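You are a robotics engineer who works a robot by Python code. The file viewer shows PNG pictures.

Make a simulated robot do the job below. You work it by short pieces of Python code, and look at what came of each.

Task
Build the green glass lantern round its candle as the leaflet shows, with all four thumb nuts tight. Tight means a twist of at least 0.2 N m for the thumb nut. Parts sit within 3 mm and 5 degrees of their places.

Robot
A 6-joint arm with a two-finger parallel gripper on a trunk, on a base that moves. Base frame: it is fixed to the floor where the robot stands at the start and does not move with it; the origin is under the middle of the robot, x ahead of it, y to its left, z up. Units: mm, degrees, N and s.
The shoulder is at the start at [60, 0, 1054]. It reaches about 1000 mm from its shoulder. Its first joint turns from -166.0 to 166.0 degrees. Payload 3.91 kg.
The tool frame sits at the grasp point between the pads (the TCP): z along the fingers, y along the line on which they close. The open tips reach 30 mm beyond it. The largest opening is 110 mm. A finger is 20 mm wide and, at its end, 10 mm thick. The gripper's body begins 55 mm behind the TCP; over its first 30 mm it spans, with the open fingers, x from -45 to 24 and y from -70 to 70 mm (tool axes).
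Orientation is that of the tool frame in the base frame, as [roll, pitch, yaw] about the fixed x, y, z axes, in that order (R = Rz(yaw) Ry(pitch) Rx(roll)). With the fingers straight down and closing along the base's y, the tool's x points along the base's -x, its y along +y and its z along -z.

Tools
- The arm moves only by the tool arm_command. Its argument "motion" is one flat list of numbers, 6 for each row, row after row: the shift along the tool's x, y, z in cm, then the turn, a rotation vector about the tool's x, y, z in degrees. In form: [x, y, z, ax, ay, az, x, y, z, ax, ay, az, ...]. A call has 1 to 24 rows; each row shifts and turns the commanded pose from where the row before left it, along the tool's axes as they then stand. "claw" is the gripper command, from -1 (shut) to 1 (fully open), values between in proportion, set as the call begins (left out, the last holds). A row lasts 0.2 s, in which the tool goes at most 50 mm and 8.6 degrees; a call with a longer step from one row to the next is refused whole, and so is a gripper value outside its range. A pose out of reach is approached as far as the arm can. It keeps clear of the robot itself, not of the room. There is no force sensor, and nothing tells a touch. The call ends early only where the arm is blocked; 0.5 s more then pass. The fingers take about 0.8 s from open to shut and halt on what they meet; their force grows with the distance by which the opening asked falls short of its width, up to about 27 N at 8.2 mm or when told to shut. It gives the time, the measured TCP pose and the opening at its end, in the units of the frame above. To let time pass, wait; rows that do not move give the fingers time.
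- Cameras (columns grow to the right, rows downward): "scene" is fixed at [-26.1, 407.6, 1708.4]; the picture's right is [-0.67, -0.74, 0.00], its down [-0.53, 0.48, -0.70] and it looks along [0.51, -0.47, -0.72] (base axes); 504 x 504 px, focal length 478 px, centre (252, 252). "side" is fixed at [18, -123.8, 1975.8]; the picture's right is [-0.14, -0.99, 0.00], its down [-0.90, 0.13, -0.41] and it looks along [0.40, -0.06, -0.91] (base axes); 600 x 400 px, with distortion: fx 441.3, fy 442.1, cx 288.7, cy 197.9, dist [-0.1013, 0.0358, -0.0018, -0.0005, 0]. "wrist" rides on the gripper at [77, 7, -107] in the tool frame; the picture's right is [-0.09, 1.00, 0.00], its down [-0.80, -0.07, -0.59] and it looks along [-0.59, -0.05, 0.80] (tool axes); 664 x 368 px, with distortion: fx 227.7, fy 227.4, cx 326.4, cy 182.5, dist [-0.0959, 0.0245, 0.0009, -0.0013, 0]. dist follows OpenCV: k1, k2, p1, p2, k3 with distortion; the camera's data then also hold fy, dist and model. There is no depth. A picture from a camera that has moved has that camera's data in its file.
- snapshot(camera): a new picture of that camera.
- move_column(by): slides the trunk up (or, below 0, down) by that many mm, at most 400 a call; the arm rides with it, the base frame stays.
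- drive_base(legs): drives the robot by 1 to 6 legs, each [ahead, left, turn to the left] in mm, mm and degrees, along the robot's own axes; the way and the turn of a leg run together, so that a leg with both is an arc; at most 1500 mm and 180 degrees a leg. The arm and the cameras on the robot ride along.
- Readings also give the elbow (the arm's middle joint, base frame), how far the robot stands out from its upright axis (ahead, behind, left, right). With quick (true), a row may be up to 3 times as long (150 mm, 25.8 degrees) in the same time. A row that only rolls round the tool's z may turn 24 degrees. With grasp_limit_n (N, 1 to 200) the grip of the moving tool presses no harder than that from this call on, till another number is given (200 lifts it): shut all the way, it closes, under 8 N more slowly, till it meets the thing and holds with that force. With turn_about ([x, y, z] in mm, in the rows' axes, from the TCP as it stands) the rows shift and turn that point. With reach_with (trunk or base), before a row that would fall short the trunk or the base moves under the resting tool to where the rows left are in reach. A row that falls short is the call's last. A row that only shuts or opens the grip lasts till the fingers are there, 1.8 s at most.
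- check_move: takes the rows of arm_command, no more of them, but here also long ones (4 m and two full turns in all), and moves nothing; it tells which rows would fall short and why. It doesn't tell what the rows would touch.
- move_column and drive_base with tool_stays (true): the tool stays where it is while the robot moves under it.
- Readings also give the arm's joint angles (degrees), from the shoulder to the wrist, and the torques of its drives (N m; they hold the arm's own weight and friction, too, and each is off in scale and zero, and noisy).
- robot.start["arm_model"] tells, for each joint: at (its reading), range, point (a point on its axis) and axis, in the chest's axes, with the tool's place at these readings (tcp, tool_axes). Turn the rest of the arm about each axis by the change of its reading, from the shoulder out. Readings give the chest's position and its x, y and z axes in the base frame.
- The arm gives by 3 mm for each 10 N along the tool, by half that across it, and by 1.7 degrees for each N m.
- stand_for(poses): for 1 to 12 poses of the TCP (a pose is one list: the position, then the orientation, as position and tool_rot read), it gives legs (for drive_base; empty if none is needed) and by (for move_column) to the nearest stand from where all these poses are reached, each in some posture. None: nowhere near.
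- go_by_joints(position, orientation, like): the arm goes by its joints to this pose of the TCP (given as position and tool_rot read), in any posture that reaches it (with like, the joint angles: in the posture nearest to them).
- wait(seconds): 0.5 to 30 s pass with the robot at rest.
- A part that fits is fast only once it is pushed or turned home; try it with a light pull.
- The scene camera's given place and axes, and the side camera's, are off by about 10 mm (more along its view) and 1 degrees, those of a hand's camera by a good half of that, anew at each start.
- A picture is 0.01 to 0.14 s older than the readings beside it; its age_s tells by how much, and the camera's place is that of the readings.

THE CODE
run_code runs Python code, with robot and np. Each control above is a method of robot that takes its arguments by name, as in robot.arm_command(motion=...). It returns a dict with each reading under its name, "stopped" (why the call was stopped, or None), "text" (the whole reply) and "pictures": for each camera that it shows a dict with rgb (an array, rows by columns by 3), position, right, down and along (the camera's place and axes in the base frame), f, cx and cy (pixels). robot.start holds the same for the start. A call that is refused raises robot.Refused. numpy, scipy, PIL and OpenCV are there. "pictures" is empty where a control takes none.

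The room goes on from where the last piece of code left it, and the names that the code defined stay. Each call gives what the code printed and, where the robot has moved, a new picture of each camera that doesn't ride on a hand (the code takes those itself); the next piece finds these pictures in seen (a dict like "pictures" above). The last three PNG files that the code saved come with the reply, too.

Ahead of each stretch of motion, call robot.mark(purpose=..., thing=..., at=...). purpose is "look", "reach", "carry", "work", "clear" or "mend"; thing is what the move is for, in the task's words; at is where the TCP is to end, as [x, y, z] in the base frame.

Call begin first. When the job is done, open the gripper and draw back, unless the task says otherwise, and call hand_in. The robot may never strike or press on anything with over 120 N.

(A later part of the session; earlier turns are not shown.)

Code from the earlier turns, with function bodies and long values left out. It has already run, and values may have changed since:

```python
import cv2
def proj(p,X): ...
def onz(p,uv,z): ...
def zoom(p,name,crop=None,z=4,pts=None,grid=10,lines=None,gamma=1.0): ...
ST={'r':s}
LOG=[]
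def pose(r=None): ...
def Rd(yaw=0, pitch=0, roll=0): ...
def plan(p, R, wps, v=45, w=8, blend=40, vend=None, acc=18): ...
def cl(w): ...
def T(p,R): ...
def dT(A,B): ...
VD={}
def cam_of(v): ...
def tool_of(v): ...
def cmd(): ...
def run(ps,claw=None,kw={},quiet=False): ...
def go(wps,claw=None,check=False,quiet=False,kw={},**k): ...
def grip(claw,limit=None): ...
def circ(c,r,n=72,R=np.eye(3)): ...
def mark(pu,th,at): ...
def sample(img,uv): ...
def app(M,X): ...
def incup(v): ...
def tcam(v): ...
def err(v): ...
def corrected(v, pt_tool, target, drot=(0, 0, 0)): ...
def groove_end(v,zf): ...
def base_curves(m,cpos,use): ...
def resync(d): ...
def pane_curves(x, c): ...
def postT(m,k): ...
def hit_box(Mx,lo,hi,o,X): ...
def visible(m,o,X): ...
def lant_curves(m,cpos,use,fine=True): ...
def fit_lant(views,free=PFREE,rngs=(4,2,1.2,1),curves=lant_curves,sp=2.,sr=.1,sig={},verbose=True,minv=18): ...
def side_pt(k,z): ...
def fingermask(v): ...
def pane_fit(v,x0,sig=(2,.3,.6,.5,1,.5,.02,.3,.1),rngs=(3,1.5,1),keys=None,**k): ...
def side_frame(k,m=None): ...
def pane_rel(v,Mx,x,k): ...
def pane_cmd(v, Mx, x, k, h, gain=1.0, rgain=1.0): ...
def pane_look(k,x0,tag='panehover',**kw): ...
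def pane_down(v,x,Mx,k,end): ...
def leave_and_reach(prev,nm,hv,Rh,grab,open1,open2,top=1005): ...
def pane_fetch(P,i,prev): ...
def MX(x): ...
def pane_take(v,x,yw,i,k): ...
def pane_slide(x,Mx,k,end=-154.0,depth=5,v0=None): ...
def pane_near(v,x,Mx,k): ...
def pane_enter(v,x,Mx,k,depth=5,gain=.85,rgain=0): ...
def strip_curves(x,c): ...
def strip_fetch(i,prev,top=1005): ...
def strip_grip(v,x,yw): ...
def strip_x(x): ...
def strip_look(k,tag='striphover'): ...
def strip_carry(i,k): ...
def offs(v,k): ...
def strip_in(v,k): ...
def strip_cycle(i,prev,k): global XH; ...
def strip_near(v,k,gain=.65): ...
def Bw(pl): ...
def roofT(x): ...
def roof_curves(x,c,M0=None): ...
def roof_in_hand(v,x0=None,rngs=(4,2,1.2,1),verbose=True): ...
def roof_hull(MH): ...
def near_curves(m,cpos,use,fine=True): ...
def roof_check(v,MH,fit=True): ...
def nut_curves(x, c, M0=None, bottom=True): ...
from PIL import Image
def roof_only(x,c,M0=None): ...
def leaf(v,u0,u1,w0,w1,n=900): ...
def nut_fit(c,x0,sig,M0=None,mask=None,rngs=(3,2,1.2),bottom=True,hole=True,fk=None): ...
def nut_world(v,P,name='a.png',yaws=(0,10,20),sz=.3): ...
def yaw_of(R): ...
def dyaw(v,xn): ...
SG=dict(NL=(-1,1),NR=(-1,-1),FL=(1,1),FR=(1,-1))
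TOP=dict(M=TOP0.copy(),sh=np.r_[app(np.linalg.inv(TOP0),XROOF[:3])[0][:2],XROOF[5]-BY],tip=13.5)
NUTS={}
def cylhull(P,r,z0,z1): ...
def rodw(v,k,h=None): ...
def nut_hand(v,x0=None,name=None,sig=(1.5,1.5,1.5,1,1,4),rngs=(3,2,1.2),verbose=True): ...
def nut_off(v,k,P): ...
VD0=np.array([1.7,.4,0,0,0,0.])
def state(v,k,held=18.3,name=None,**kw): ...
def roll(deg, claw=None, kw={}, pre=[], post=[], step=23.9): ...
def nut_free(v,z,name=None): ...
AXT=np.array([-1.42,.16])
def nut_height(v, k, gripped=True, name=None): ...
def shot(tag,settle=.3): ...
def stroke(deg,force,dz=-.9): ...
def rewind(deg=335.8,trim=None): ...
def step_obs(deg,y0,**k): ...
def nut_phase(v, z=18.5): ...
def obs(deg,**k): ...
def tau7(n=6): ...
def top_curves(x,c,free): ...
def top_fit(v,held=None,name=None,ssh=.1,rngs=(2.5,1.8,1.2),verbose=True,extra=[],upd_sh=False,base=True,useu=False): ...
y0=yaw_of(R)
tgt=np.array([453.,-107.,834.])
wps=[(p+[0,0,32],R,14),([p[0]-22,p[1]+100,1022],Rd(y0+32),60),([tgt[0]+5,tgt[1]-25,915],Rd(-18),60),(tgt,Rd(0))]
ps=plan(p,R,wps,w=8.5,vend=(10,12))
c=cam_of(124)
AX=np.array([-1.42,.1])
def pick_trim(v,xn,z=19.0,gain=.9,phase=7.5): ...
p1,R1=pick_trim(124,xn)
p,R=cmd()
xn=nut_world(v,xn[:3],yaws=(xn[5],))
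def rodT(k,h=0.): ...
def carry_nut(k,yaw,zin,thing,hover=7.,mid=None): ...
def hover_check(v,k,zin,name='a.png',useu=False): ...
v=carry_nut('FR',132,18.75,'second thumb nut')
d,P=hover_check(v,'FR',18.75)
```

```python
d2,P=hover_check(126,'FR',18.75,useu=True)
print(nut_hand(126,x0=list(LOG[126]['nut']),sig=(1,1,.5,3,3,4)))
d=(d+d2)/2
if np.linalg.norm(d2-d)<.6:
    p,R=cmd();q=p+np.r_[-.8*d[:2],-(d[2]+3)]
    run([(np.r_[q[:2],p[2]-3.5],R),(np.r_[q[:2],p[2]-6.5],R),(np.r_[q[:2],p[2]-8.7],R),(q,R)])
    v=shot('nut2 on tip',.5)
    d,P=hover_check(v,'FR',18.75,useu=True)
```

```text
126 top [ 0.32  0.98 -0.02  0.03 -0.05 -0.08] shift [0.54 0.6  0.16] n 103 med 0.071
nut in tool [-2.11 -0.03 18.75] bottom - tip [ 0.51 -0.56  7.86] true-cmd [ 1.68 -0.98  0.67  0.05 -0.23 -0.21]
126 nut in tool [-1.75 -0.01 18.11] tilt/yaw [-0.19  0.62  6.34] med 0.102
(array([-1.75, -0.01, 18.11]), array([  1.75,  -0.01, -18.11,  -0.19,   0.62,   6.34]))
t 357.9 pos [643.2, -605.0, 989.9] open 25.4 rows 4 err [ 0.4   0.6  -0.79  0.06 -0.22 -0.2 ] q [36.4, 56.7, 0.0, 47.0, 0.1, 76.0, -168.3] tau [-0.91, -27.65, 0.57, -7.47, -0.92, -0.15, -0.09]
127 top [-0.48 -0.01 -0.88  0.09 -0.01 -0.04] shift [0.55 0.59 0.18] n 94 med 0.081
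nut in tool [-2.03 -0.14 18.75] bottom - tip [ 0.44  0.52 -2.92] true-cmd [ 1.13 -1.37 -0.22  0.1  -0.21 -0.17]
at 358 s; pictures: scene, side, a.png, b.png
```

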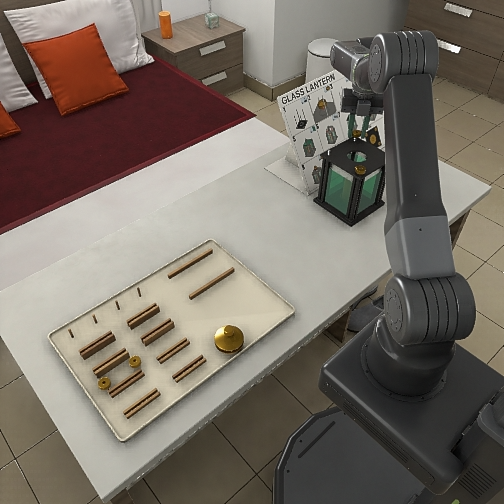

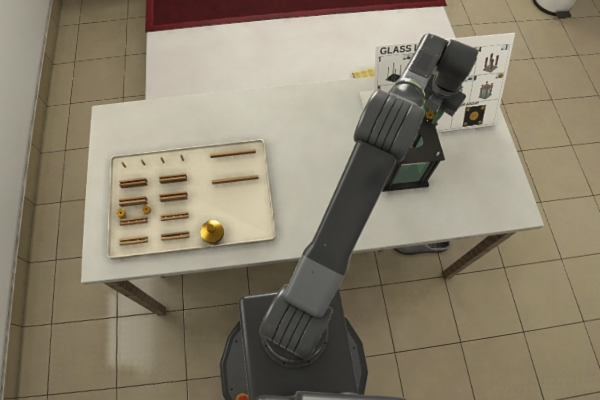

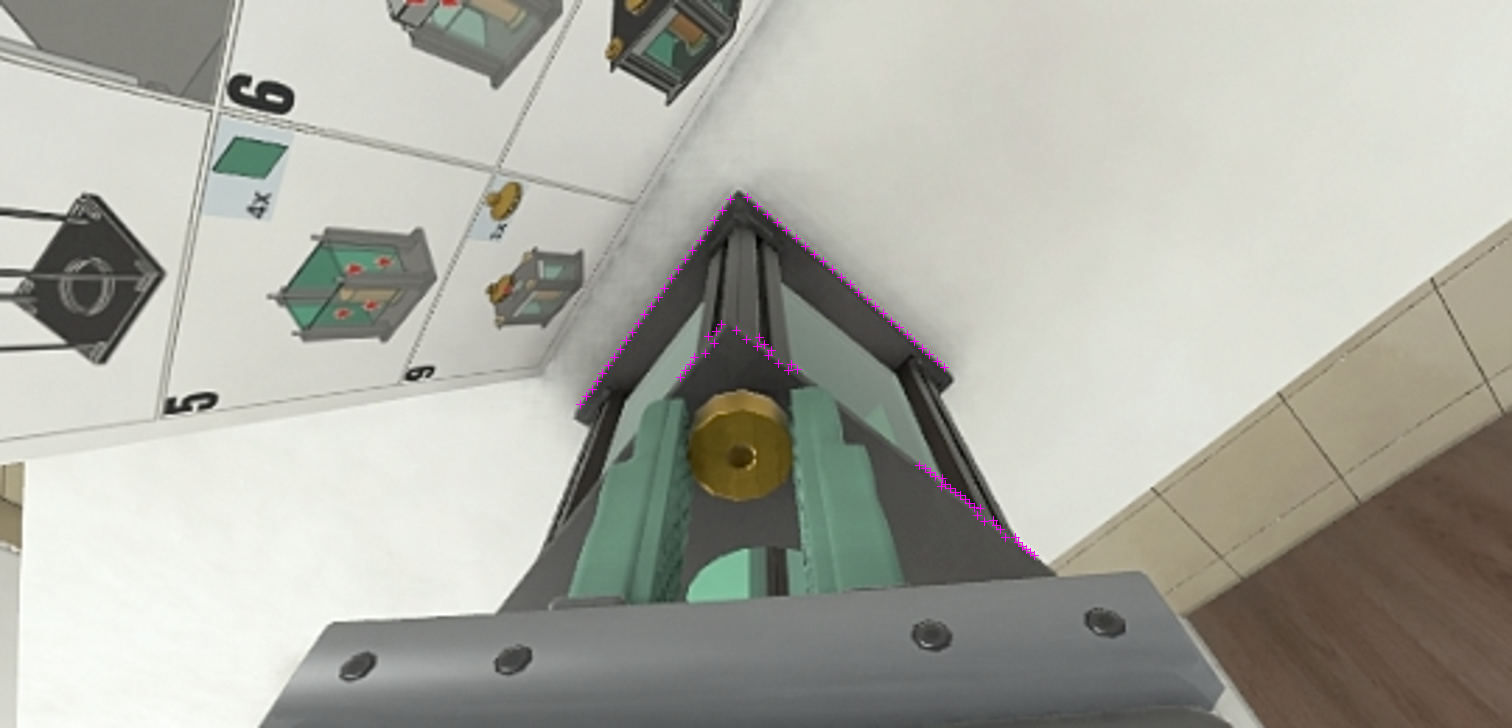

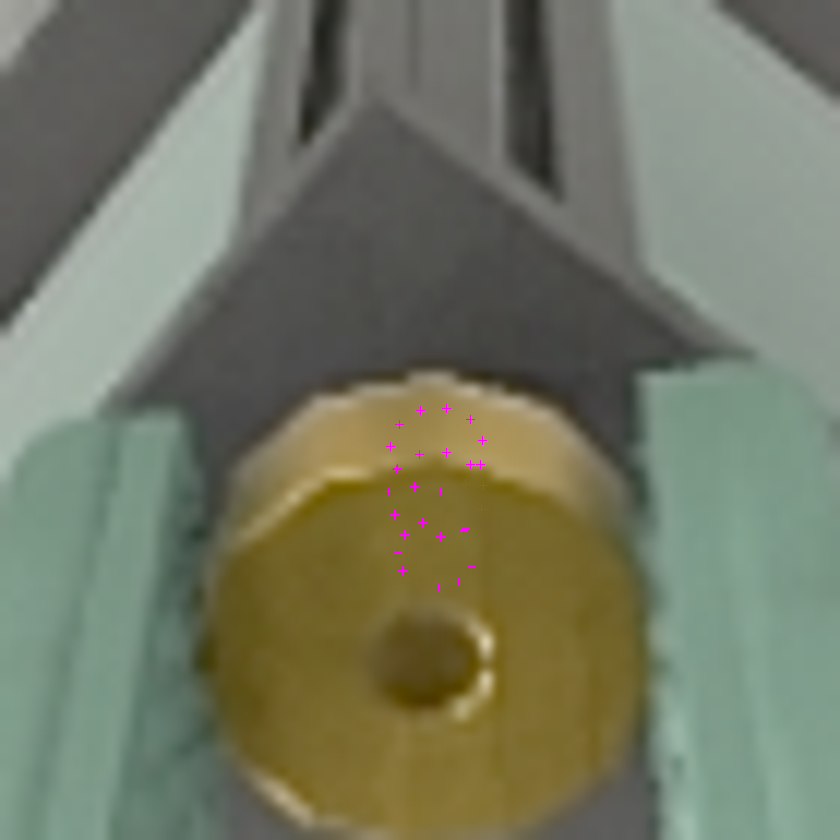

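```python
p,R=cmd();q=p+[-.35,-.1,-8.2]
run([(p+(q-p)*t,R) for t in (.35,.68,1)])
NUTS['FR']=19.4
v=shot('nut2 on thread',.4);nut_height(v,'FR')
if ST['r']['joint torques'][1]>-26.3:
    mark('work','second thumb nut',(q-[0,0,3]).round(1).tolist())
    roll(335.8,claw=-1,kw={'grasp_limit_n':6},step=23.99)
    v=shot('nut2 stroke1');nut_height(v,'FR')
```

```text
t 358.7 pos [641.3, -605.9, 985.7] open 25.4 rows 3 err [-1.15 -0.2   3.21 -0.01 -0.14 -0.2 ] q [36.4, 57.2, 0.0, 47.2, 0.1, 75.4, -168.4] tau [-0.36, -22.05, 0.48, -6.12, -0.47, -0.59, -0.11]
128 nut top above roof 20.22 rod in tool [-1.9   0.03 18.2 ] miss 0.11 nut yaw 7.7 TCP above roof 38.43 top [-0.45  0.37  0.08  0.02 -0.07 -0.09] tau [-0.36, -22.05, 0.48, -6.12, -0.47, -0.59, -0.11]
t 361.9 pos [642.8, -605.5, 983.9] open 25.3 rows 14 err [0.35 0.2  1.41 0.04 0.09 0.1 ] q [36.4, 57.3, 0.0, 47.2, 0.0, 75.4, 167.3] tau [-0.86, -26.89, 0.38, -7.52, -0.95, -0.47, -0.07]
129 nut top above roof 18.39 rod in tool [-2.26 -0.57 17.99] miss 0.54 nut yaw 9.7 TCP above roof 36.37 top [ 0.84  1.79 -0.18 -0.07  0.02 -1.13] tau [-0.86, -26.89, 0.38, -7.52, -0.95, -0.47, -0.07]
at 362 s; pictures: scene, side
```

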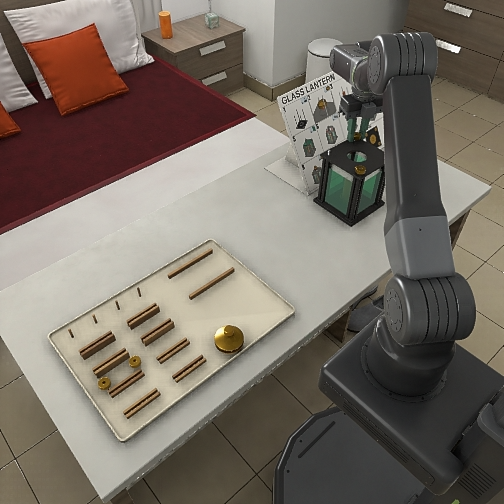

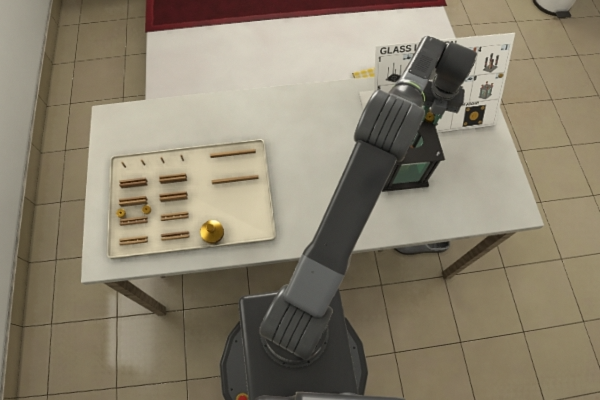

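```python
def centre_off(v,k):
    # world offset from the wrist axis to the nut, and the nut's height
    h,Q,y=nut_height(v,k);P,x,med=nut_free(v,Q[2])
    o=tool_of(v)[:3,:3]@np.r_[P[:2]-AXT,0];return o,h,Q[2]
def run_down(k,n,trim=None,force=5,hmin=16.2):
    for i in range(n):
        rewind(trim=trim);trim=None
        v=shot('open');o,h,zin=centre_off(v,k);print('   off',o[:2],'h',round(h,2))
        if h<hmin: print('low already');return v,None
        if np.linalg.norm(o[:2])>1.0:
            p,R=cmd();run([(p+np.r_[.7*o[:2],0],R)])
        elif np.linalg.norm(o[:2])>.55: trim=np.r_[.6*o[:2],0]
        stroke(335.8,force,dz=-.9 if zin+h>35.3 else -.4)
        print('   tau7',ST['r']['joint torques'][6])
    return v,trim
v,trim=run_down('FR',3,trim=[0,0,.8])
v=shot('nut2 stroke4');nut_height(v,'FR',name='a.png')
```

```text
t 362.8 pos [642.8, -605.7, 983.4] open 33.5 rows 1 err [0.35 0.   0.91 0.04 0.09 0.1 ] q [36.4, 57.4, 0.0, 47.2, 0.0, 75.4, 167.2] tau [-0.55, -27.18, 0.42, -7.17, -0.88, -0.15, -0.13]
t 366.4 pos [643.7, -605.8, 984.2] open 33.5 rows 15 err [ 1.25 -0.1   0.91  0.   -0.    0.1 ] q [36.4, 57.3, 0.0, 47.3, 0.0, 75.2, -168.5] tau [-0.75, -27.54, 0.6, -7.15, -0.89, -0.05, -0.12]
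130 nut top above roof 19.79 rod in tool [-2.86  0.51 17.35] miss 0.09 nut yaw 0.6 TCP above roof 37.14 top [-0.48  0.83 -0.55  0.09 -0.   -0.16] tau [-0.75, -27.54, 0.6, -7.15, -0.89, -0.05, -0.12]
   off [-1.14  0.9 ] h 19.79
t 367.1 pos [642.4, -606.0, 983.2] open 33.5 rows 1 err [ 0.75 -0.93 -0.09  0.   -0.    0.1 ] q [36.4, 57.1, 0.0, 47.6, 0.0, 75.2, -168.6] tau [-0.67, -26.73, 0.42, -7.37, -0.86, -0.19, -0.05]
t 368.4 pos [642.1, -605.9, 983.6] open 24.4 rows 1 err [ 0.45 -0.83  0.31  0.07  0.07  0.1 ] q [36.4, 57.1, 0.0, 47.5, 0.0, 75.3, -168.6] tau [-0.28, -26.47, 0.54, -7.98, -1.02, -0.34, -0.09]
t 371.9 pos [642.9, -605.7, 982.2] open 23.9 rows 15 err [ 1.25 -0.63 -0.19 -0.16 -0.37 -0.3 ] q [36.4, 57.0, 0.0, 48.1, -0.1, 74.4, 167.7] tau [-0.99, -26.99, 0.38, -5.59, -0.73, 0.8, -0.07]
   tau7 -0.07
t 372.6 pos [642.2, -604.2, 982.4] open 33.2 rows 1 err [ 0.55  0.87  0.01 -0.21 -0.23 -0.1 ] q [36.3, 57.0, 0.0, 48.1, -0.1, 74.4, 167.4] tau [-0.56, -26.28, 0.42, -7.55, -0.82, -0.01, -0.11]
t 376.5 pos [641.1, -604.5, 982.9] open 33.2 rows 14 err [-0.55  0.57  0.51  0.14 -0.01  0.2 ] q [36.4, 57.1, 0.0, 47.6, 0.1, 75.2, -168.7] tau [-0.84, -27.01, 0.56, -7.21, -0.88, -0.08, -0.03]
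131 nut top above roof 18.43 rod in tool [-0.76 -0.15 18.11] miss 0.04 nut yaw 0.6 TCP above roof 36.53 top [-0.85  0.25 -0.39  0.04  0.   -0.07] tau [-0.84, -27.01, 0.56, -7.21, -0.88, -0.08, -0.03]
   off [ 0.7  -0.26] h 18.43
t 377.7 pos [641.0, -604.2, 982.5] open 25.3 rows 1 err [-0.65  0.87  0.11 -0.07 -0.07  0.1 ] q [36.4, 57.0, 0.0, 47.9, 0.0, 74.9, -168.6] tau [-1.37, -26.33, 0.52, -8.21, -0.8, -0.36, -0.09]
t 381.2 pos [641.6, -604.4, 982.0] open 23.8 rows 15 err [-0.05  0.67  0.51 -0.2  -0.46 -0.4 ] q [36.4, 56.8, 0.0, 48.3, -0.1, 74.2, 167.7] tau [-2.29, -26.77, 0.54, -5.52, -0.39, 0.85, -0.08]
   tau7 -0.08
t 382.0 pos [640.3, -601.9, 980.8] open 32.7 rows 1 err [-1.35  3.17 -0.69  0.13  0.05  0.2 ] q [36.3, 57.1, 0.0, 48.0, 0.0, 74.9, 167.4] tau [-0.45, -26.56, 0.69, -7.78, -0.79, -0.01, -0.12]
t 385.4 pos [643.4, -604.6, 981.7] open 32.7 rows 15 err [ 1.33  0.62  0.21  0.07 -0.07  0.2 ] q [36.3, 57.2, 0.0, 47.7, 0.0, 74.9, -168.7] tau [-0.66, -26.99, 0.45, -7.42, -0.89, -0.02, -0.04]
132 nut top above roof 17.96 rod in tool [-0.77  0.82 18.51] miss 0.18 nut yaw -0.6 TCP above roof 36.48 top [-0.09 -0.3  -1.53  0.15  0.1  -0.08] tau [-0.66, -26.99, 0.45, -7.42, -0.89, -0.02, -0.04]
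   off [ 0.08 -0.83] h 17.96
t 387.3 pos [640.7, -603.5, 981.9] open 25.7 rows 1 err [-1.37  1.72  0.41 -0.15 -0.13  0.2 ] q [36.3, 57.1, 0.0, 47.9, -0.1, 74.8, -168.6] tau [-2.71, -26.45, 0.41, -7.97, -0.36, -0.4, -0.08]
t 390.9 pos [641.2, -606.2, 981.1] open 23.9 rows 15 err [-0.87 -0.98  0.51 -0.35 -0.28 -0.4 ] q [36.3, 57.0, 0.0, 48.2, -0.2, 74.3, 167.9] tau [-3.05, -27.2, 0.44, -5.64, -0.21, 0.74, -0.04]
   tau7 -0.04
133 nut top above roof 15.86 rod in tool [-1.49 -0.49 18.43] miss 0.56 nut yaw 7.1 TCP above roof 34.29 top [ 0.08  0.26 -0.63 -0.2  -0.05 -0.37] tau [-3.05, -27.2, 0.44, -5.64, -0.21, 0.74, -0.04]
at 391 s; pictures: scene, side, a.png
```

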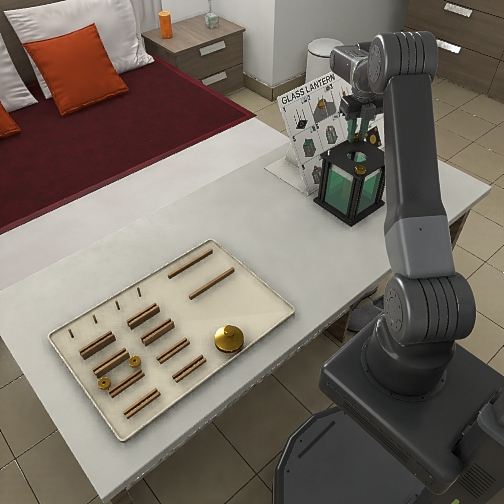

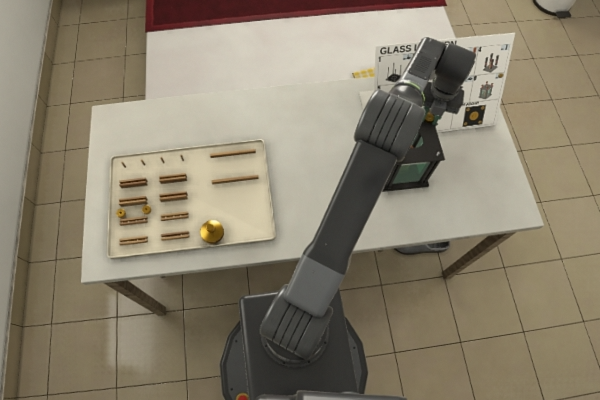

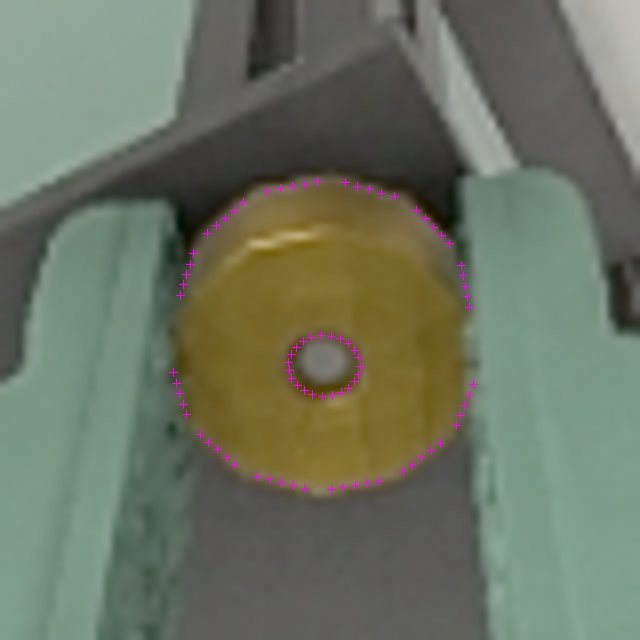

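```python
def tip_depth(v,z=18.5):
    tc=tcam(v);P,x,med=nut_free(v,z);uv=proj(tc,P[None])[0]
    g=np.arange(-5,5.01,.1);U=np.stack(np.meshgrid(g+uv[0],g+uv[1]),-1)
    s=sample(tc['rgb'].astype(float),U);w=s[...,2]-.33*s[...,1];w=np.clip(w-np.percentile(w,25),0,None);w=np.clip(w/w.max()-.35,0,.3)
    c=(U*w[...,None]).sum((0,1))/w.sum();area=w.sum()/.3*.01
    dn=proj(tc,(P+[0,0,1])[None])[0]-uv
    return round(float((c-uv)@dn/(dn@dn)),2),round(float(area),1)
for u in (102,103,104,105,107,108,109,110,111,112,113,114,115,116,117,119,120,123,130,131,132,133):print(u,LOG[u]['tag'],tip_depth(u))
ims=[]
for u in (104,112,116,123,133):
    tc=tcam(u);P,x,med=nut_free(u,18.5);uv=proj(tc,P[None])[0]
    g=np.linspace(-10,10,300);U=np.stack(np.meshgrid(g+uv[0],g+uv[1]),-1).astype(np.float32)
    ims.append(cv2.remap(tc['rgb'],U[...,0],U[...,1],cv2.INTER_CUBIC))
Image.fromarray((255*(np.hstack(ims)/255.)**.7).astype(np.uint8)).save('z.png')
```

```text
102 nut1 stroke2 (1.14, 18.5)
103 nut1 open (-1.47, 2.8)
104 nut1 stroke3 (1.54, 24.5)
105 nut1 open (1.69, 28.3)
107 nut1 s4 (2.97, 17.0)
108 step (2.23, 21.5)
109 step (1.39, 21.8)
110 step (1.4, 21.8)
111 step (1.19, 22.1)
112 step (1.11, 22.8)
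113 nut1 open (0.83, 22.5)
114 step (1.45, 21.9)
115 step (1.68, 24.1)
116 step (1.56, 24.5)
117 step (0.85, 23.0)
119 step (1.05, 21.4)
120 tight (1.0, 22.2)
123 tight4 (0.92, 21.5)
130 open (-0.58, 1.9)
131 open (0.37, 3.4)
132 open (1.77, 18.4)
133 nut2 stroke4 (1.46, 22.1)
at 391 s; pictures: z.png
```

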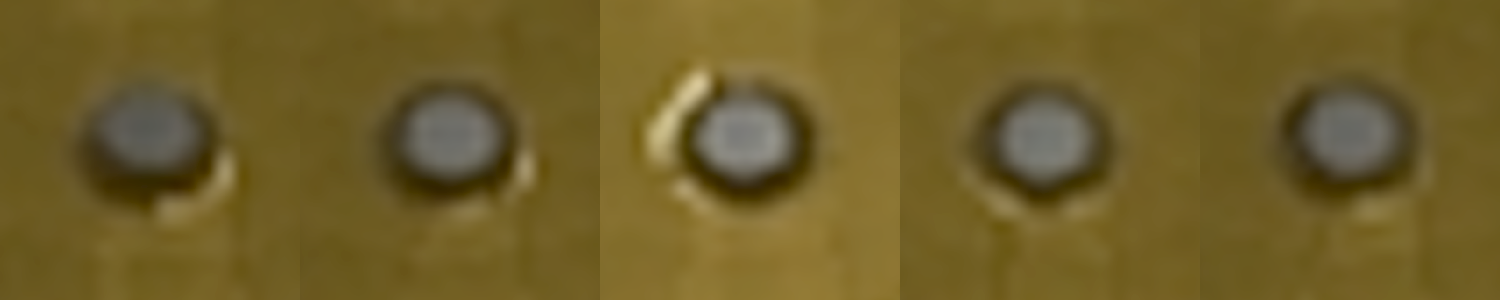

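```python
T7=-.08
def t7(): return ST['r']['joint torques'][6]-T7
def q7(): return ST['r']['joint angles'][6]
def tighten(k,maxsteps=10,seated=False):
    first=True;log=[]
    for i in range(maxsteps):
        t=t7();seated=seated or t>.09
        deg=23.9 if not seated else (float(np.clip((.35-t)/.011,7,14)))
        if first:deg=min(deg,18)
        if q7()+deg>170.5: print('stroke used up');return False
        roll(deg,**(dict(claw=-1,kw={'grasp_limit_n':200},pre=[cmd()]) if first else {}),step=23.99);first=False
        give=dT(T(*pose()),ST['cmd'])[5];v=shot('tighten',.15)
        M=top_fit(v,held=18.3,verbose=False);ly=dT(M,TOP['M'])[5]
        print('    view',v,'turn %.0f'%deg,'torque %.2f'%t7(),'give %.1f'%give,'open',ST['r']['opening'],'phase %.1f'%nut_phase(v)[0],'lantern yaw %.1f'%ly)
        if abs(ly)>3: print('lantern turned');return False
        if t7()>=.30:return True
    return False
rewind(trim=[0,0,.3])
v=shot('open');o,h,zin=centre_off(v,'FR');print(o,tip_depth(v),nut_phase(v))
grip(-1,5);p,R=cmd()
roll(167.9,pre=[(p+[0,0,-.4],R)],step=23.99)
v=shot('light end');print('torque',t7(),nut_phase(v),tip_depth(v));nut_height(v,'FR')
ok=tighten('FR');print(ok)
```

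```text
t 392.6 pos [641.9, -603.8, 980.6] open 33.3 rows 1 err [-0.17  1.42  0.01 -0.25 -0.33  0.1 ] q [36.4, 57.0, 0.0, 48.2, -0.1, 74.3, 167.3] tau [-0.25, -26.26, 0.41, -7.51, -0.87, -0.05, -0.13]
t 396.1 pos [642.4, -603.8, 981.6] open 33.1 rows 15 err [ 0.33  1.42  0.71  0.13 -0.15  0.3 ] q [36.4, 57.3, 0.0, 47.6, 0.1, 75.1, -168.8] tau [-0.4, -26.99, 0.57, -6.97, -0.77, -0.11, -0.1]
134 nut top above roof 16.54 rod in tool [-1.04  0.51 17.74] miss 0.20 nut yaw 0.2 TCP above roof 34.28 top [-0.4  -0.08 -0.01 -0.   -0.05  0.18] tau [-0.4, -26.99, 0.57, -6.97, -0.77, -0.11, -0.1]
[-0.16 -0.64 -0.  ] (1.4, 21.9) (np.float64(28.225445868849206), np.float64(0.236821503362214), [np.float64(29.5), np.float64(27.5)])
t 398.5 pos [642.3, -604.4, 980.8] open 25.7 rows 1 err [ 0.23  0.82 -0.09 -0.29 -0.13  0.1 ] q [36.3, 57.1, 0.0, 48.1, -0.3, 74.3, -168.5] tau [-1.42, -26.87, 0.38, -6.32, -0.52, 0.42, -0.08]
t 401.0 pos [641.9, -604.2, 980.7] open 24.8 rows 8 err [-0.17  1.02  0.21 -0.16  0.12 -0.  ] q [36.4, 57.3, 0.0, 47.7, -0.2, 74.9, -0.6] tau [-1.24, -24.89, 0.37, -7.07, -0.42, -0.3, -0.11]
torque -0.03 (np.float64(29.505710900082263), np.float64(0.14220122873713537), [np.float64(29.1), np.float64(29.8)]) (1.32, 21.9)
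135 nut top above roof 15.81 rod in tool [-2.58  0.15 18.03] miss 0.01 nut yaw 0.1 TCP above roof 33.84 top [-0.17  1.15  0.21  0.03  0.05 -0.11] tau [-1.24, -24.89, 0.37, -7.07, -0.42, -0.3, -0.11]
t 401.9 pos [642.0, -603.9, 980.8] open 24.0 rows 2 err [-0.07  1.32  0.31 -0.    0.    0.4 ] q [36.3, 57.3, 0.0, 47.7, -0.2, 75.0, 17.0] tau [-0.98, -26.53, 0.66, -7.7, -0.64, -0.46, 0.19]
    view 136 turn 18 torque 0.27 give 0.4 open 24.0 phase 0.2 lantern yaw -0.3
t 402.4 pos [641.7, -604.4, 980.1] open 24.0 rows 1 err [-0.37  0.82 -0.39 -0.14  0.04  0.57] q [36.3, 57.2, 0.0, 47.9, -0.2, 74.7, 24.2] tau [-0.43, -26.16, 0.5, -7.43, -0.7, -0.34, 0.21]
    view 137 turn 7 torque 0.29 give 0.6 open 24.0 phase 0.5 lantern yaw -0.4
t 403.0 pos [641.9, -604.6, 980.1] open 24.0 rows 1 err [-0.17  0.62 -0.39 -0.22  0.02  0.67] q [36.3, 57.3, 0.0, 47.7, -0.2, 74.9, 31.1] tau [-0.22, -26.65, 0.48, -8.16, -0.87, -0.26, 0.24]
    view 138 turn 7 torque 0.32 give 0.7 open 24.0 phase 1.5 lantern yaw -0.7
True
at 403 s; pictures: scene, side
```

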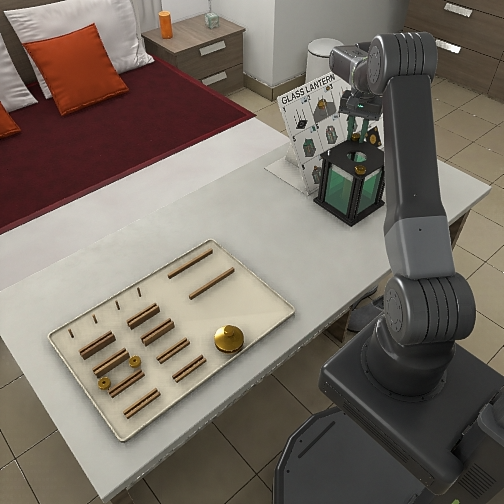

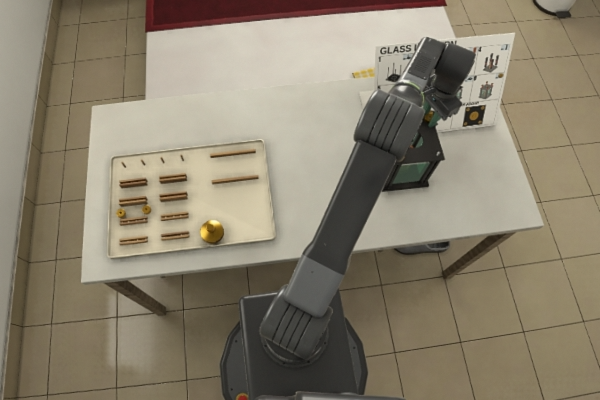

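```python
for u in (136,137,138):nut_height(u,'FR');print(tip_depth(u))
top_fit(138,held=18.3,name='a.png')
```

```text
136 nut top above roof 15.59 rod in tool [-2.7   0.12 18.45] miss 0.04 nut yaw 30.3 TCP above roof 34.03 top [ 0.34  0.89 -0.07  0.06 -0.02 -0.26] tau [-0.98, -26.53, 0.66, -7.7, -0.64, -0.46, 0.19]
(0.91, 21.9)
137 nut top above roof 15.67 rod in tool [-2.74  0.02 18.43] miss 0.08 nut yaw 2.5 TCP above roof 34.10 top [ 0.36  0.9  -0.81 -0.05 -0.05 -0.4 ] tau [-0.43, -26.16, 0.5, -7.43, -0.7, -0.34, 0.21]
(0.91, 22.2)
138 nut top above roof 15.60 rod in tool [-2.54  0.02 18.38] miss 0.10 nut yaw -0.0 TCP above roof 33.98 top [ 1.02  1.03 -0.28 -0.05 -0.04 -0.66] tau [-0.22, -26.65, 0.48, -8.16, -0.87, -0.26, 0.24]
(0.83, 22.1)
138 top [ 1.02  1.03 -0.28 -0.05 -0.04 -0.66] shift [0.65 0.61 0.26] n 117 med 0.102
at 403 s; pictures: a.png
```

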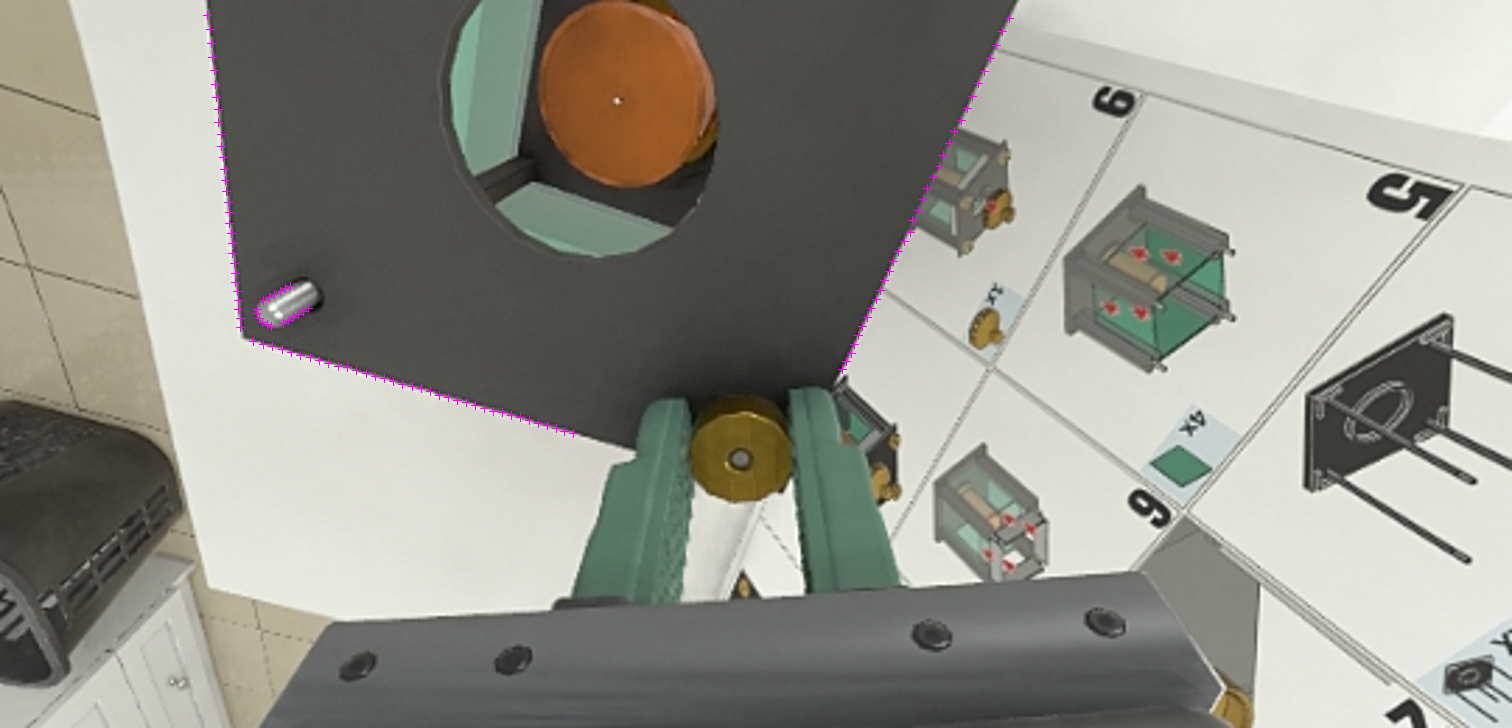

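```python
NUTS['FR']=15.5
def leave_to(thing,nxt,tgt,yaw,zg,opening=36,zh=1022):
    p,R=cmd()
    mark('clear',thing,[round(p[0],1),round(p[1],1),1015])
    grip(cl(opening))
    y0=yaw_of(R);tgt=np.array(tgt,float);f=lambda t:Rd(y0+(yaw-y0)*t)
    mark('reach',nxt,[round(tgt[0],1),round(tgt[1],1),zg])
    u=(tgt-p)[:2];L=np.linalg.norm(u);u/=L
    s=(-400-p[1])/u[1]
    wps=[(p+[0,0,34],R,14),(np.r_[p[:2]+u*s,zh],f(s/L*.9),70),(np.r_[tgt[:2]-u*25,tgt[2]+85],f(.93),65),(tgt,f(1))]
    ps=plan(p,R,wps,w=8.5,vend=(10,12))
    for q,Q in ps:
        if q[1]<-440 and np.linalg.norm(q[:2]-p[:2])>3: assert q[2]>1002,q
    run(ps)
    v=shot(nxt+' pre',.8);VD[v]=VD0.copy();return v
v=leave_to('second thumb nut','third thumb nut',[551.5,220,835],0,816.5)
xn=nut_world(v,[552,220,797.4])
zoom(cam_of(v),'b.png',(100,0,560,230),3,grid=0,gamma=1.0)
```

```text
t 403.7 pos [641.4, -605.5, 979.8] open 36.0 rows 1 err [-0.67 -0.28 -0.69 -0.04  0.09  0.17] q [36.3, 57.4, 0.0, 47.5, -0.2, 75.1, 31.6] tau [-0.74, -27.12, 0.47, -6.92, -0.84, -0.03, -0.05]
t 409.7 pos [550.3, 219.5, 833.9] open 35.9 rows 24 err [-1.2 -0.5 -1.1  0.2 -0.2 -0.1] q [-49.1, 56.6, 0.0, 79.2, -0.1, 44.0, 49.2] tau [-0.67, -24.22, 0.3, -4.28, -0.6, -0.16, -0.12]
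139 nut [552.9  219.99 797.52   0.    -0.     9.76] 0.183 in tool [-3.79  0.14 36.85] true-cmd [-2.49 -0.22 -0.64  0.11 -0.16 -0.13]
at 410 s; pictures: scene, side, a.png, b.png
```

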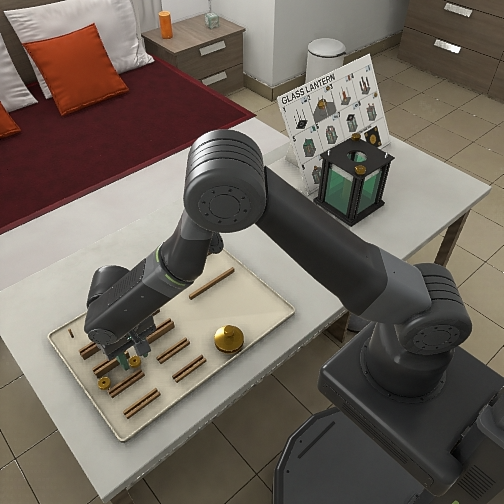

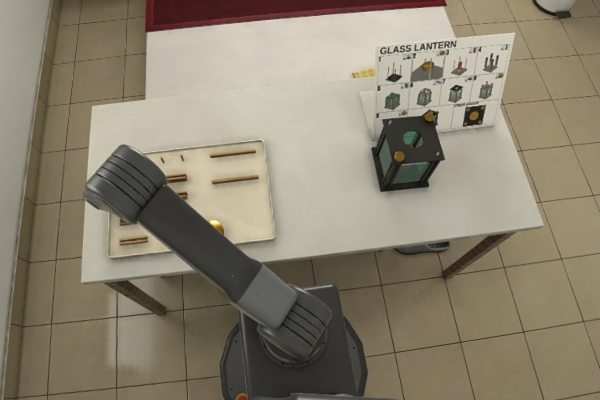

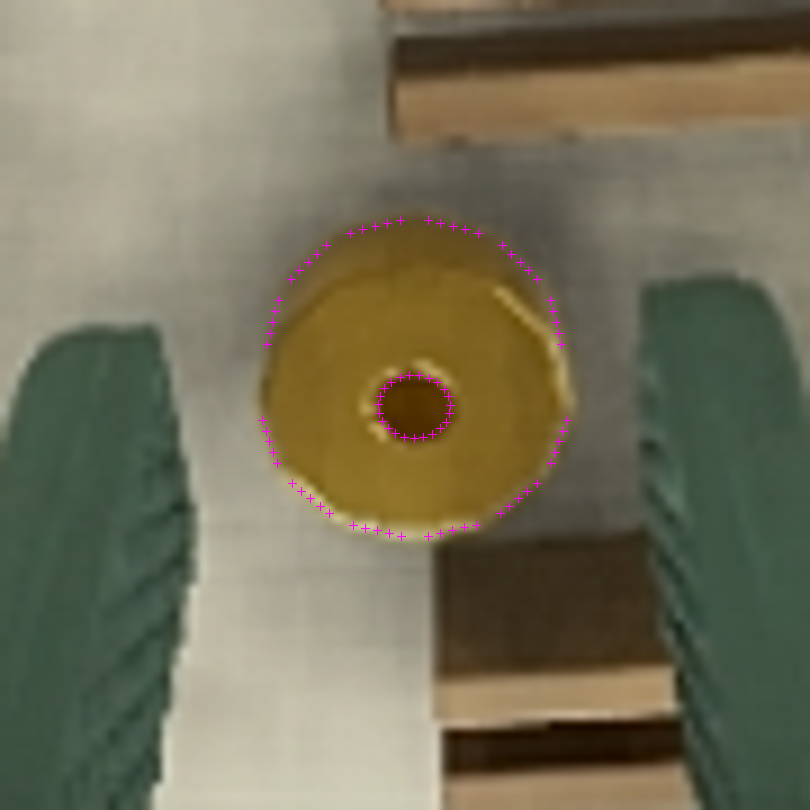

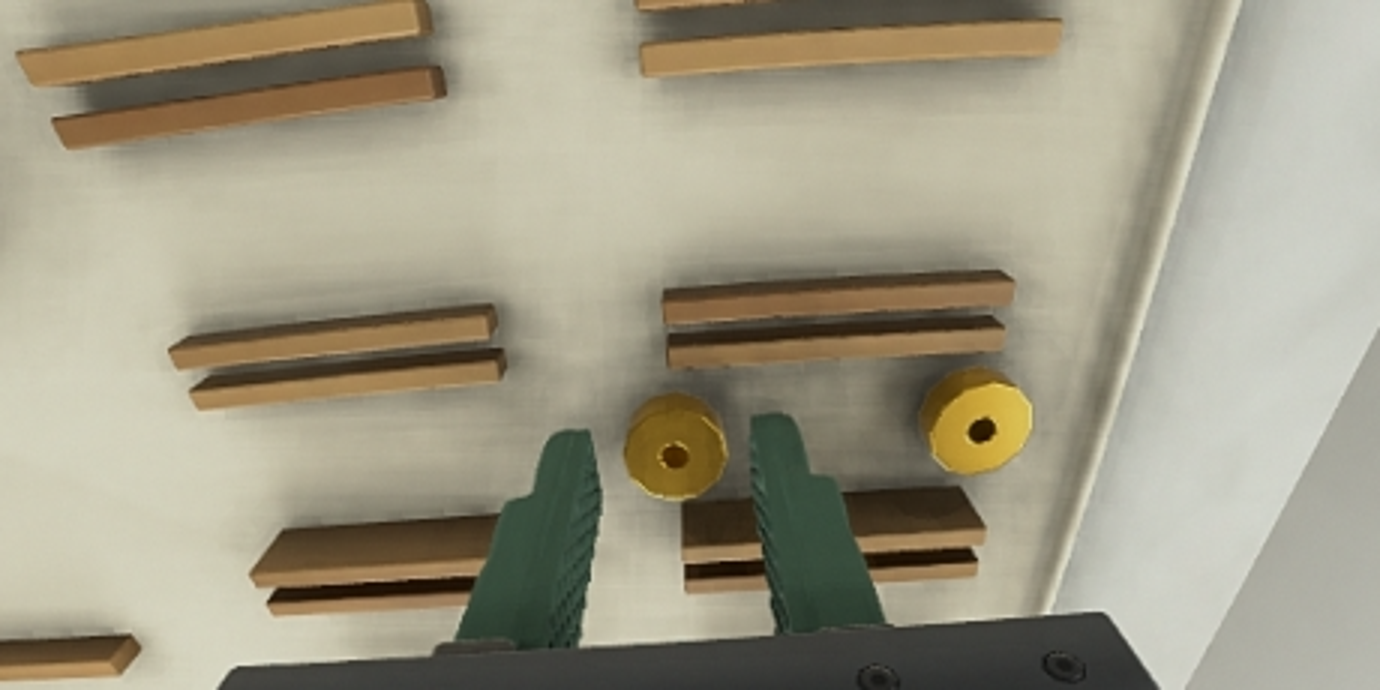

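```python
xnD=nut_world(139,[552,295.8,797.4],name=None)
p1,R1=pick_trim(139,xn,z=18.7,gain=.85);print(p1,yaw_of(R1))
p,R=cmd()
go([([p1[0],p1[1],p[2]-5],R1,3),(p1,R1)],v=8)
v=shot('nut C at grasp',0.5);VD[v]=VD0.copy()
xn=nut_world(v,xn[:3],yaws=(xn[5],))
```

```text
139 nut [551.79 296.01 797.54  -0.     0.     6.65] 0.165 in tool [-2.51 76.16 36.97] true-cmd [-2.49 -0.22 -0.64  0.11 -0.16 -0.13]
[553.56 220.01 816.85] 2.392630101808788
t 410.6 pos [551.7, 219.5, 816.0] open 35.9 rows 3 err [-1.86 -0.51 -0.85  0.   -0.1   0.11] q [-49.0, 58.7, 0.0, 78.5, -0.1, 42.6, 46.6] tau [-0.93, -24.68, 0.52, -4.05, -0.6, -0.11, -0.04]
140 nut [552.23 220.68 797.73   0.     0.     9.38] 0.118 in tool [-1.15  0.16 18.42] true-cmd [-2.51  0.47 -0.71 -0.04 -0.1   0.04]
at 411 s; pictures: scene, side, a.png
```

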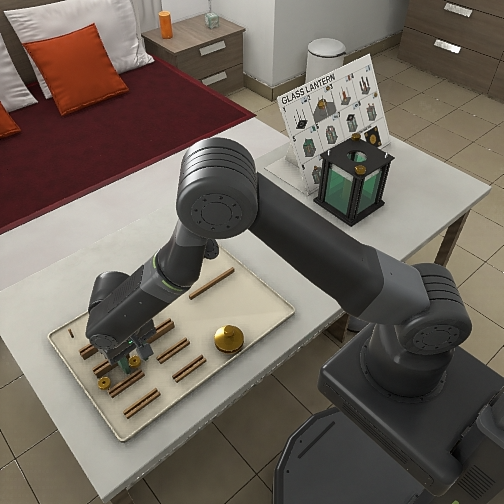

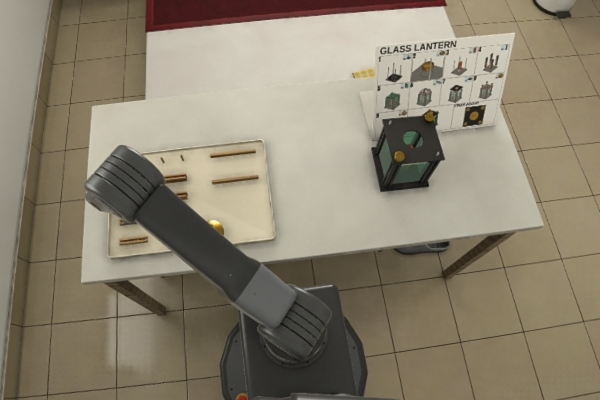

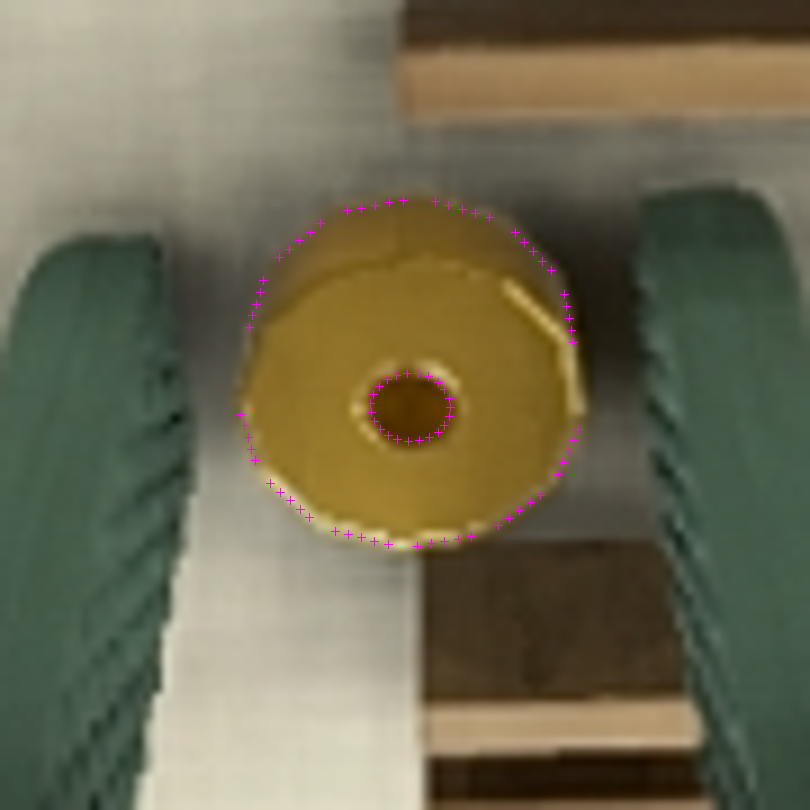

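```python
v=carry_nut('NR',126,18.4,'third thumb nut')
d,P=hover_check(v,'NR',18.4)
print(nut_hand(v,x0=list(LOG[v]['nut']),sig=(1,1,.5,3,3,4)))
```

```text
t 411.8 pos [551.5, 219.4, 815.8] open 25.1 rows 1 err [-2.06 -0.61 -1.05 -0.2   0.09  0.11] q [-49.0, 58.8, 0.0, 78.4, -0.1, 42.9, 46.5] tau [-0.58, -23.9, 0.38, -4.39, -0.57, -0.02, -0.08]
t 418.6 pos [534.1, -605.2, 1001.4] open 25.0 rows 26 err [ 0.85 -2.51  0.2   0.12 -0.16 -0.1 ] q [42.6, 46.3, 0.0, 65.4, 0.2, 68.1, -168.7] tau [-0.46, -23.29, 0.39, -6.85, -0.89, -0.18, -0.12]
141 top [-1.14  0.67  0.21  0.04 -0.05 -0.03] shift [0.53 0.63 0.22] n 162 med 0.096
nut in tool [-1.44 -0.23 18.4 ] bottom - tip [ 2.18 -2.15  7.42] true-cmd [ 1.23 -2.53  0.34  0.13 -0.22 -0.1 ]
141 nut in tool [-1.25 -0.25 18.07] tilt/yaw [-0.43  0.12  5.34] med 0.16
(array([-1.25, -0.25, 18.07]), array([  1.25,  -0.25, -18.07,  -0.43,   0.12,   5.34]))
at 419 s; pictures: scene, side, a.png, b.png
```

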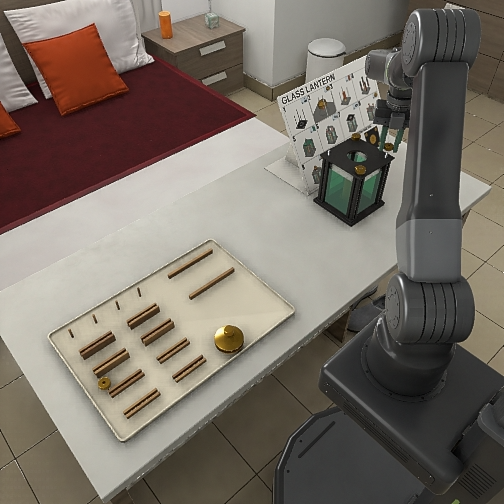

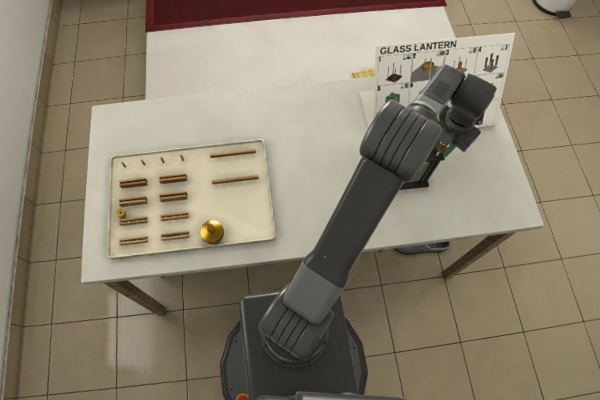

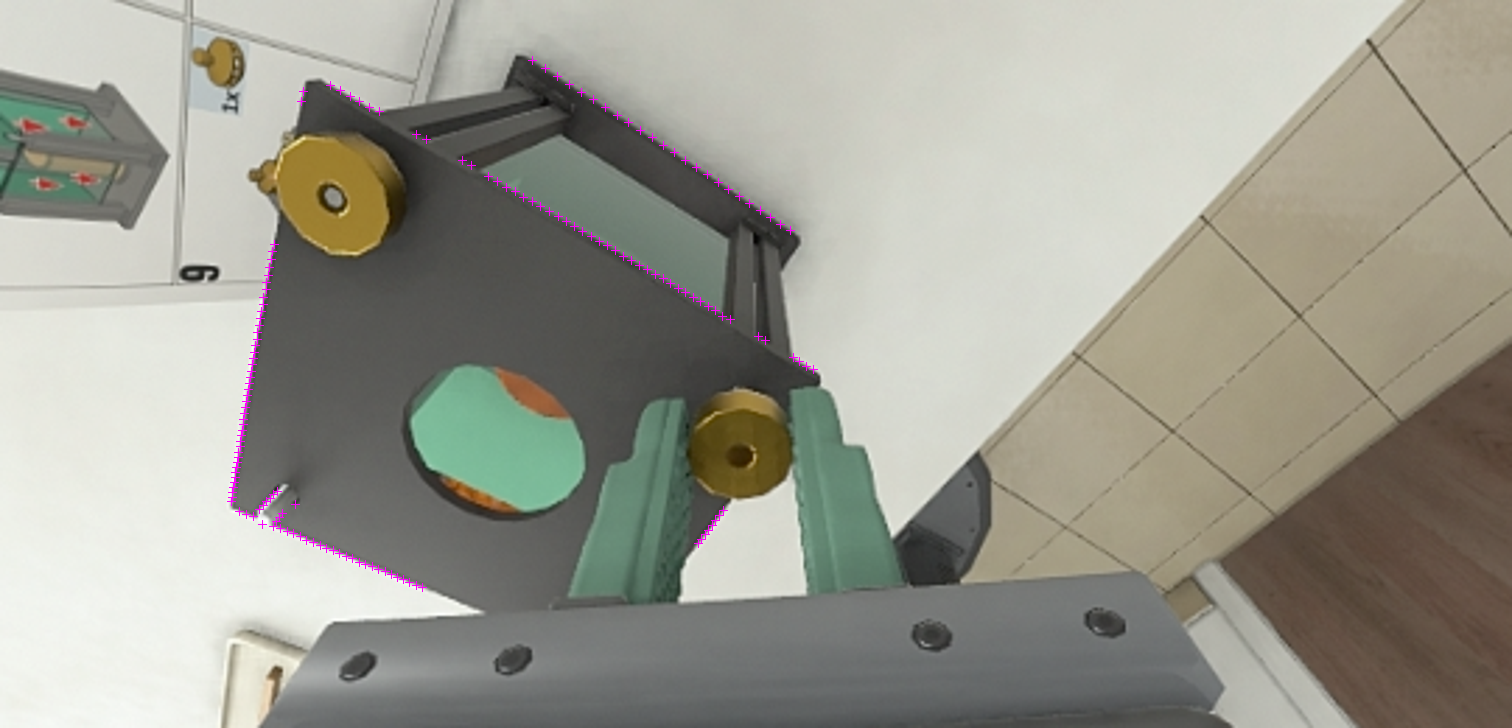

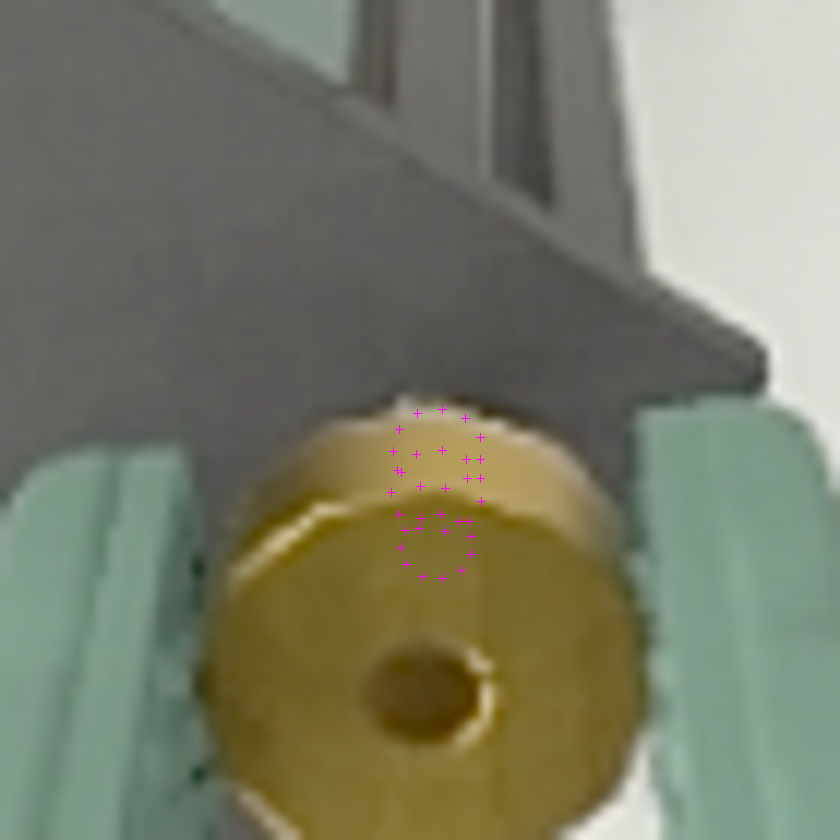

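```python
def put_on(k,zin,d,thing):
    for it in range(3):
        if np.linalg.norm(d[:2])<1.05:break
        p,R=cmd();q=p+np.r_[-.7*d[:2],-max(0,d[2]-2.2)]
        run([((p+q)/2,R),(q,R)])
        v=shot('hover2',.6);d,P=hover_check(v,k,zin,name=None)
    else: return None
    p,R=cmd();q=p+np.r_[-.6*d[:2],-(d[2]+3)];n=int(np.ceil((d[2]+3)/2.8))
    run([(np.r_[q[:2],p[2]+(q[2]-p[2])*(i+1)/n],R) for i in range(n)])
    v=shot('on tip',.5);d,P=hover_check(v,k,zin,name=None)
    return d,P,v
res=put_on('NR',18.4,d,'third thumb nut')
```

```text
t 419.3 pos [532.2, -601.4, 995.3] open 25.0 rows 2 err [ 0.48 -0.21 -0.68  0.12 -0.16 -0.1 ] q [42.5, 46.4, 0.0, 66.3, 0.2, 67.2, -168.6] tau [-0.95, -24.0, 0.4, -6.83, -0.95, -0.11, -0.07]
142 top [-0.37  0.73 -0.64 -0.02  0.01 -0.02] shift [0.53 0.63 0.22] n 165 med 0.099
nut in tool [-1.5 -0.2 18.4] bottom - tip [-0.14  0.32  1.98] true-cmd [ 1.35 -1.52 -0.62  0.1  -0.1  -0.11]
t 420.0 pos [533.3, -602.2, 990.1] open 25.0 rows 2 err [ 1.49 -0.81 -0.9   0.12 -0.16 -0.1 ] q [42.5, 46.8, 0.0, 66.4, 0.2, 66.6, -168.6] tau [-0.74, -23.84, 0.55, -6.58, -0.78, -0.19, -0.06]
143 top [-0.12  0.14 -0.51  0.03 -0.04 -0.02] shift [0.53 0.63 0.21] n 165 med 0.096
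nut in tool [-1.4  -0.18 18.4 ] bottom - tip [ 0.49  0.16 -2.96] true-cmd [ 2.03 -2.01 -0.53  0.12 -0.2  -0.13]
at 420 s; pictures: scene, side, b.png
```

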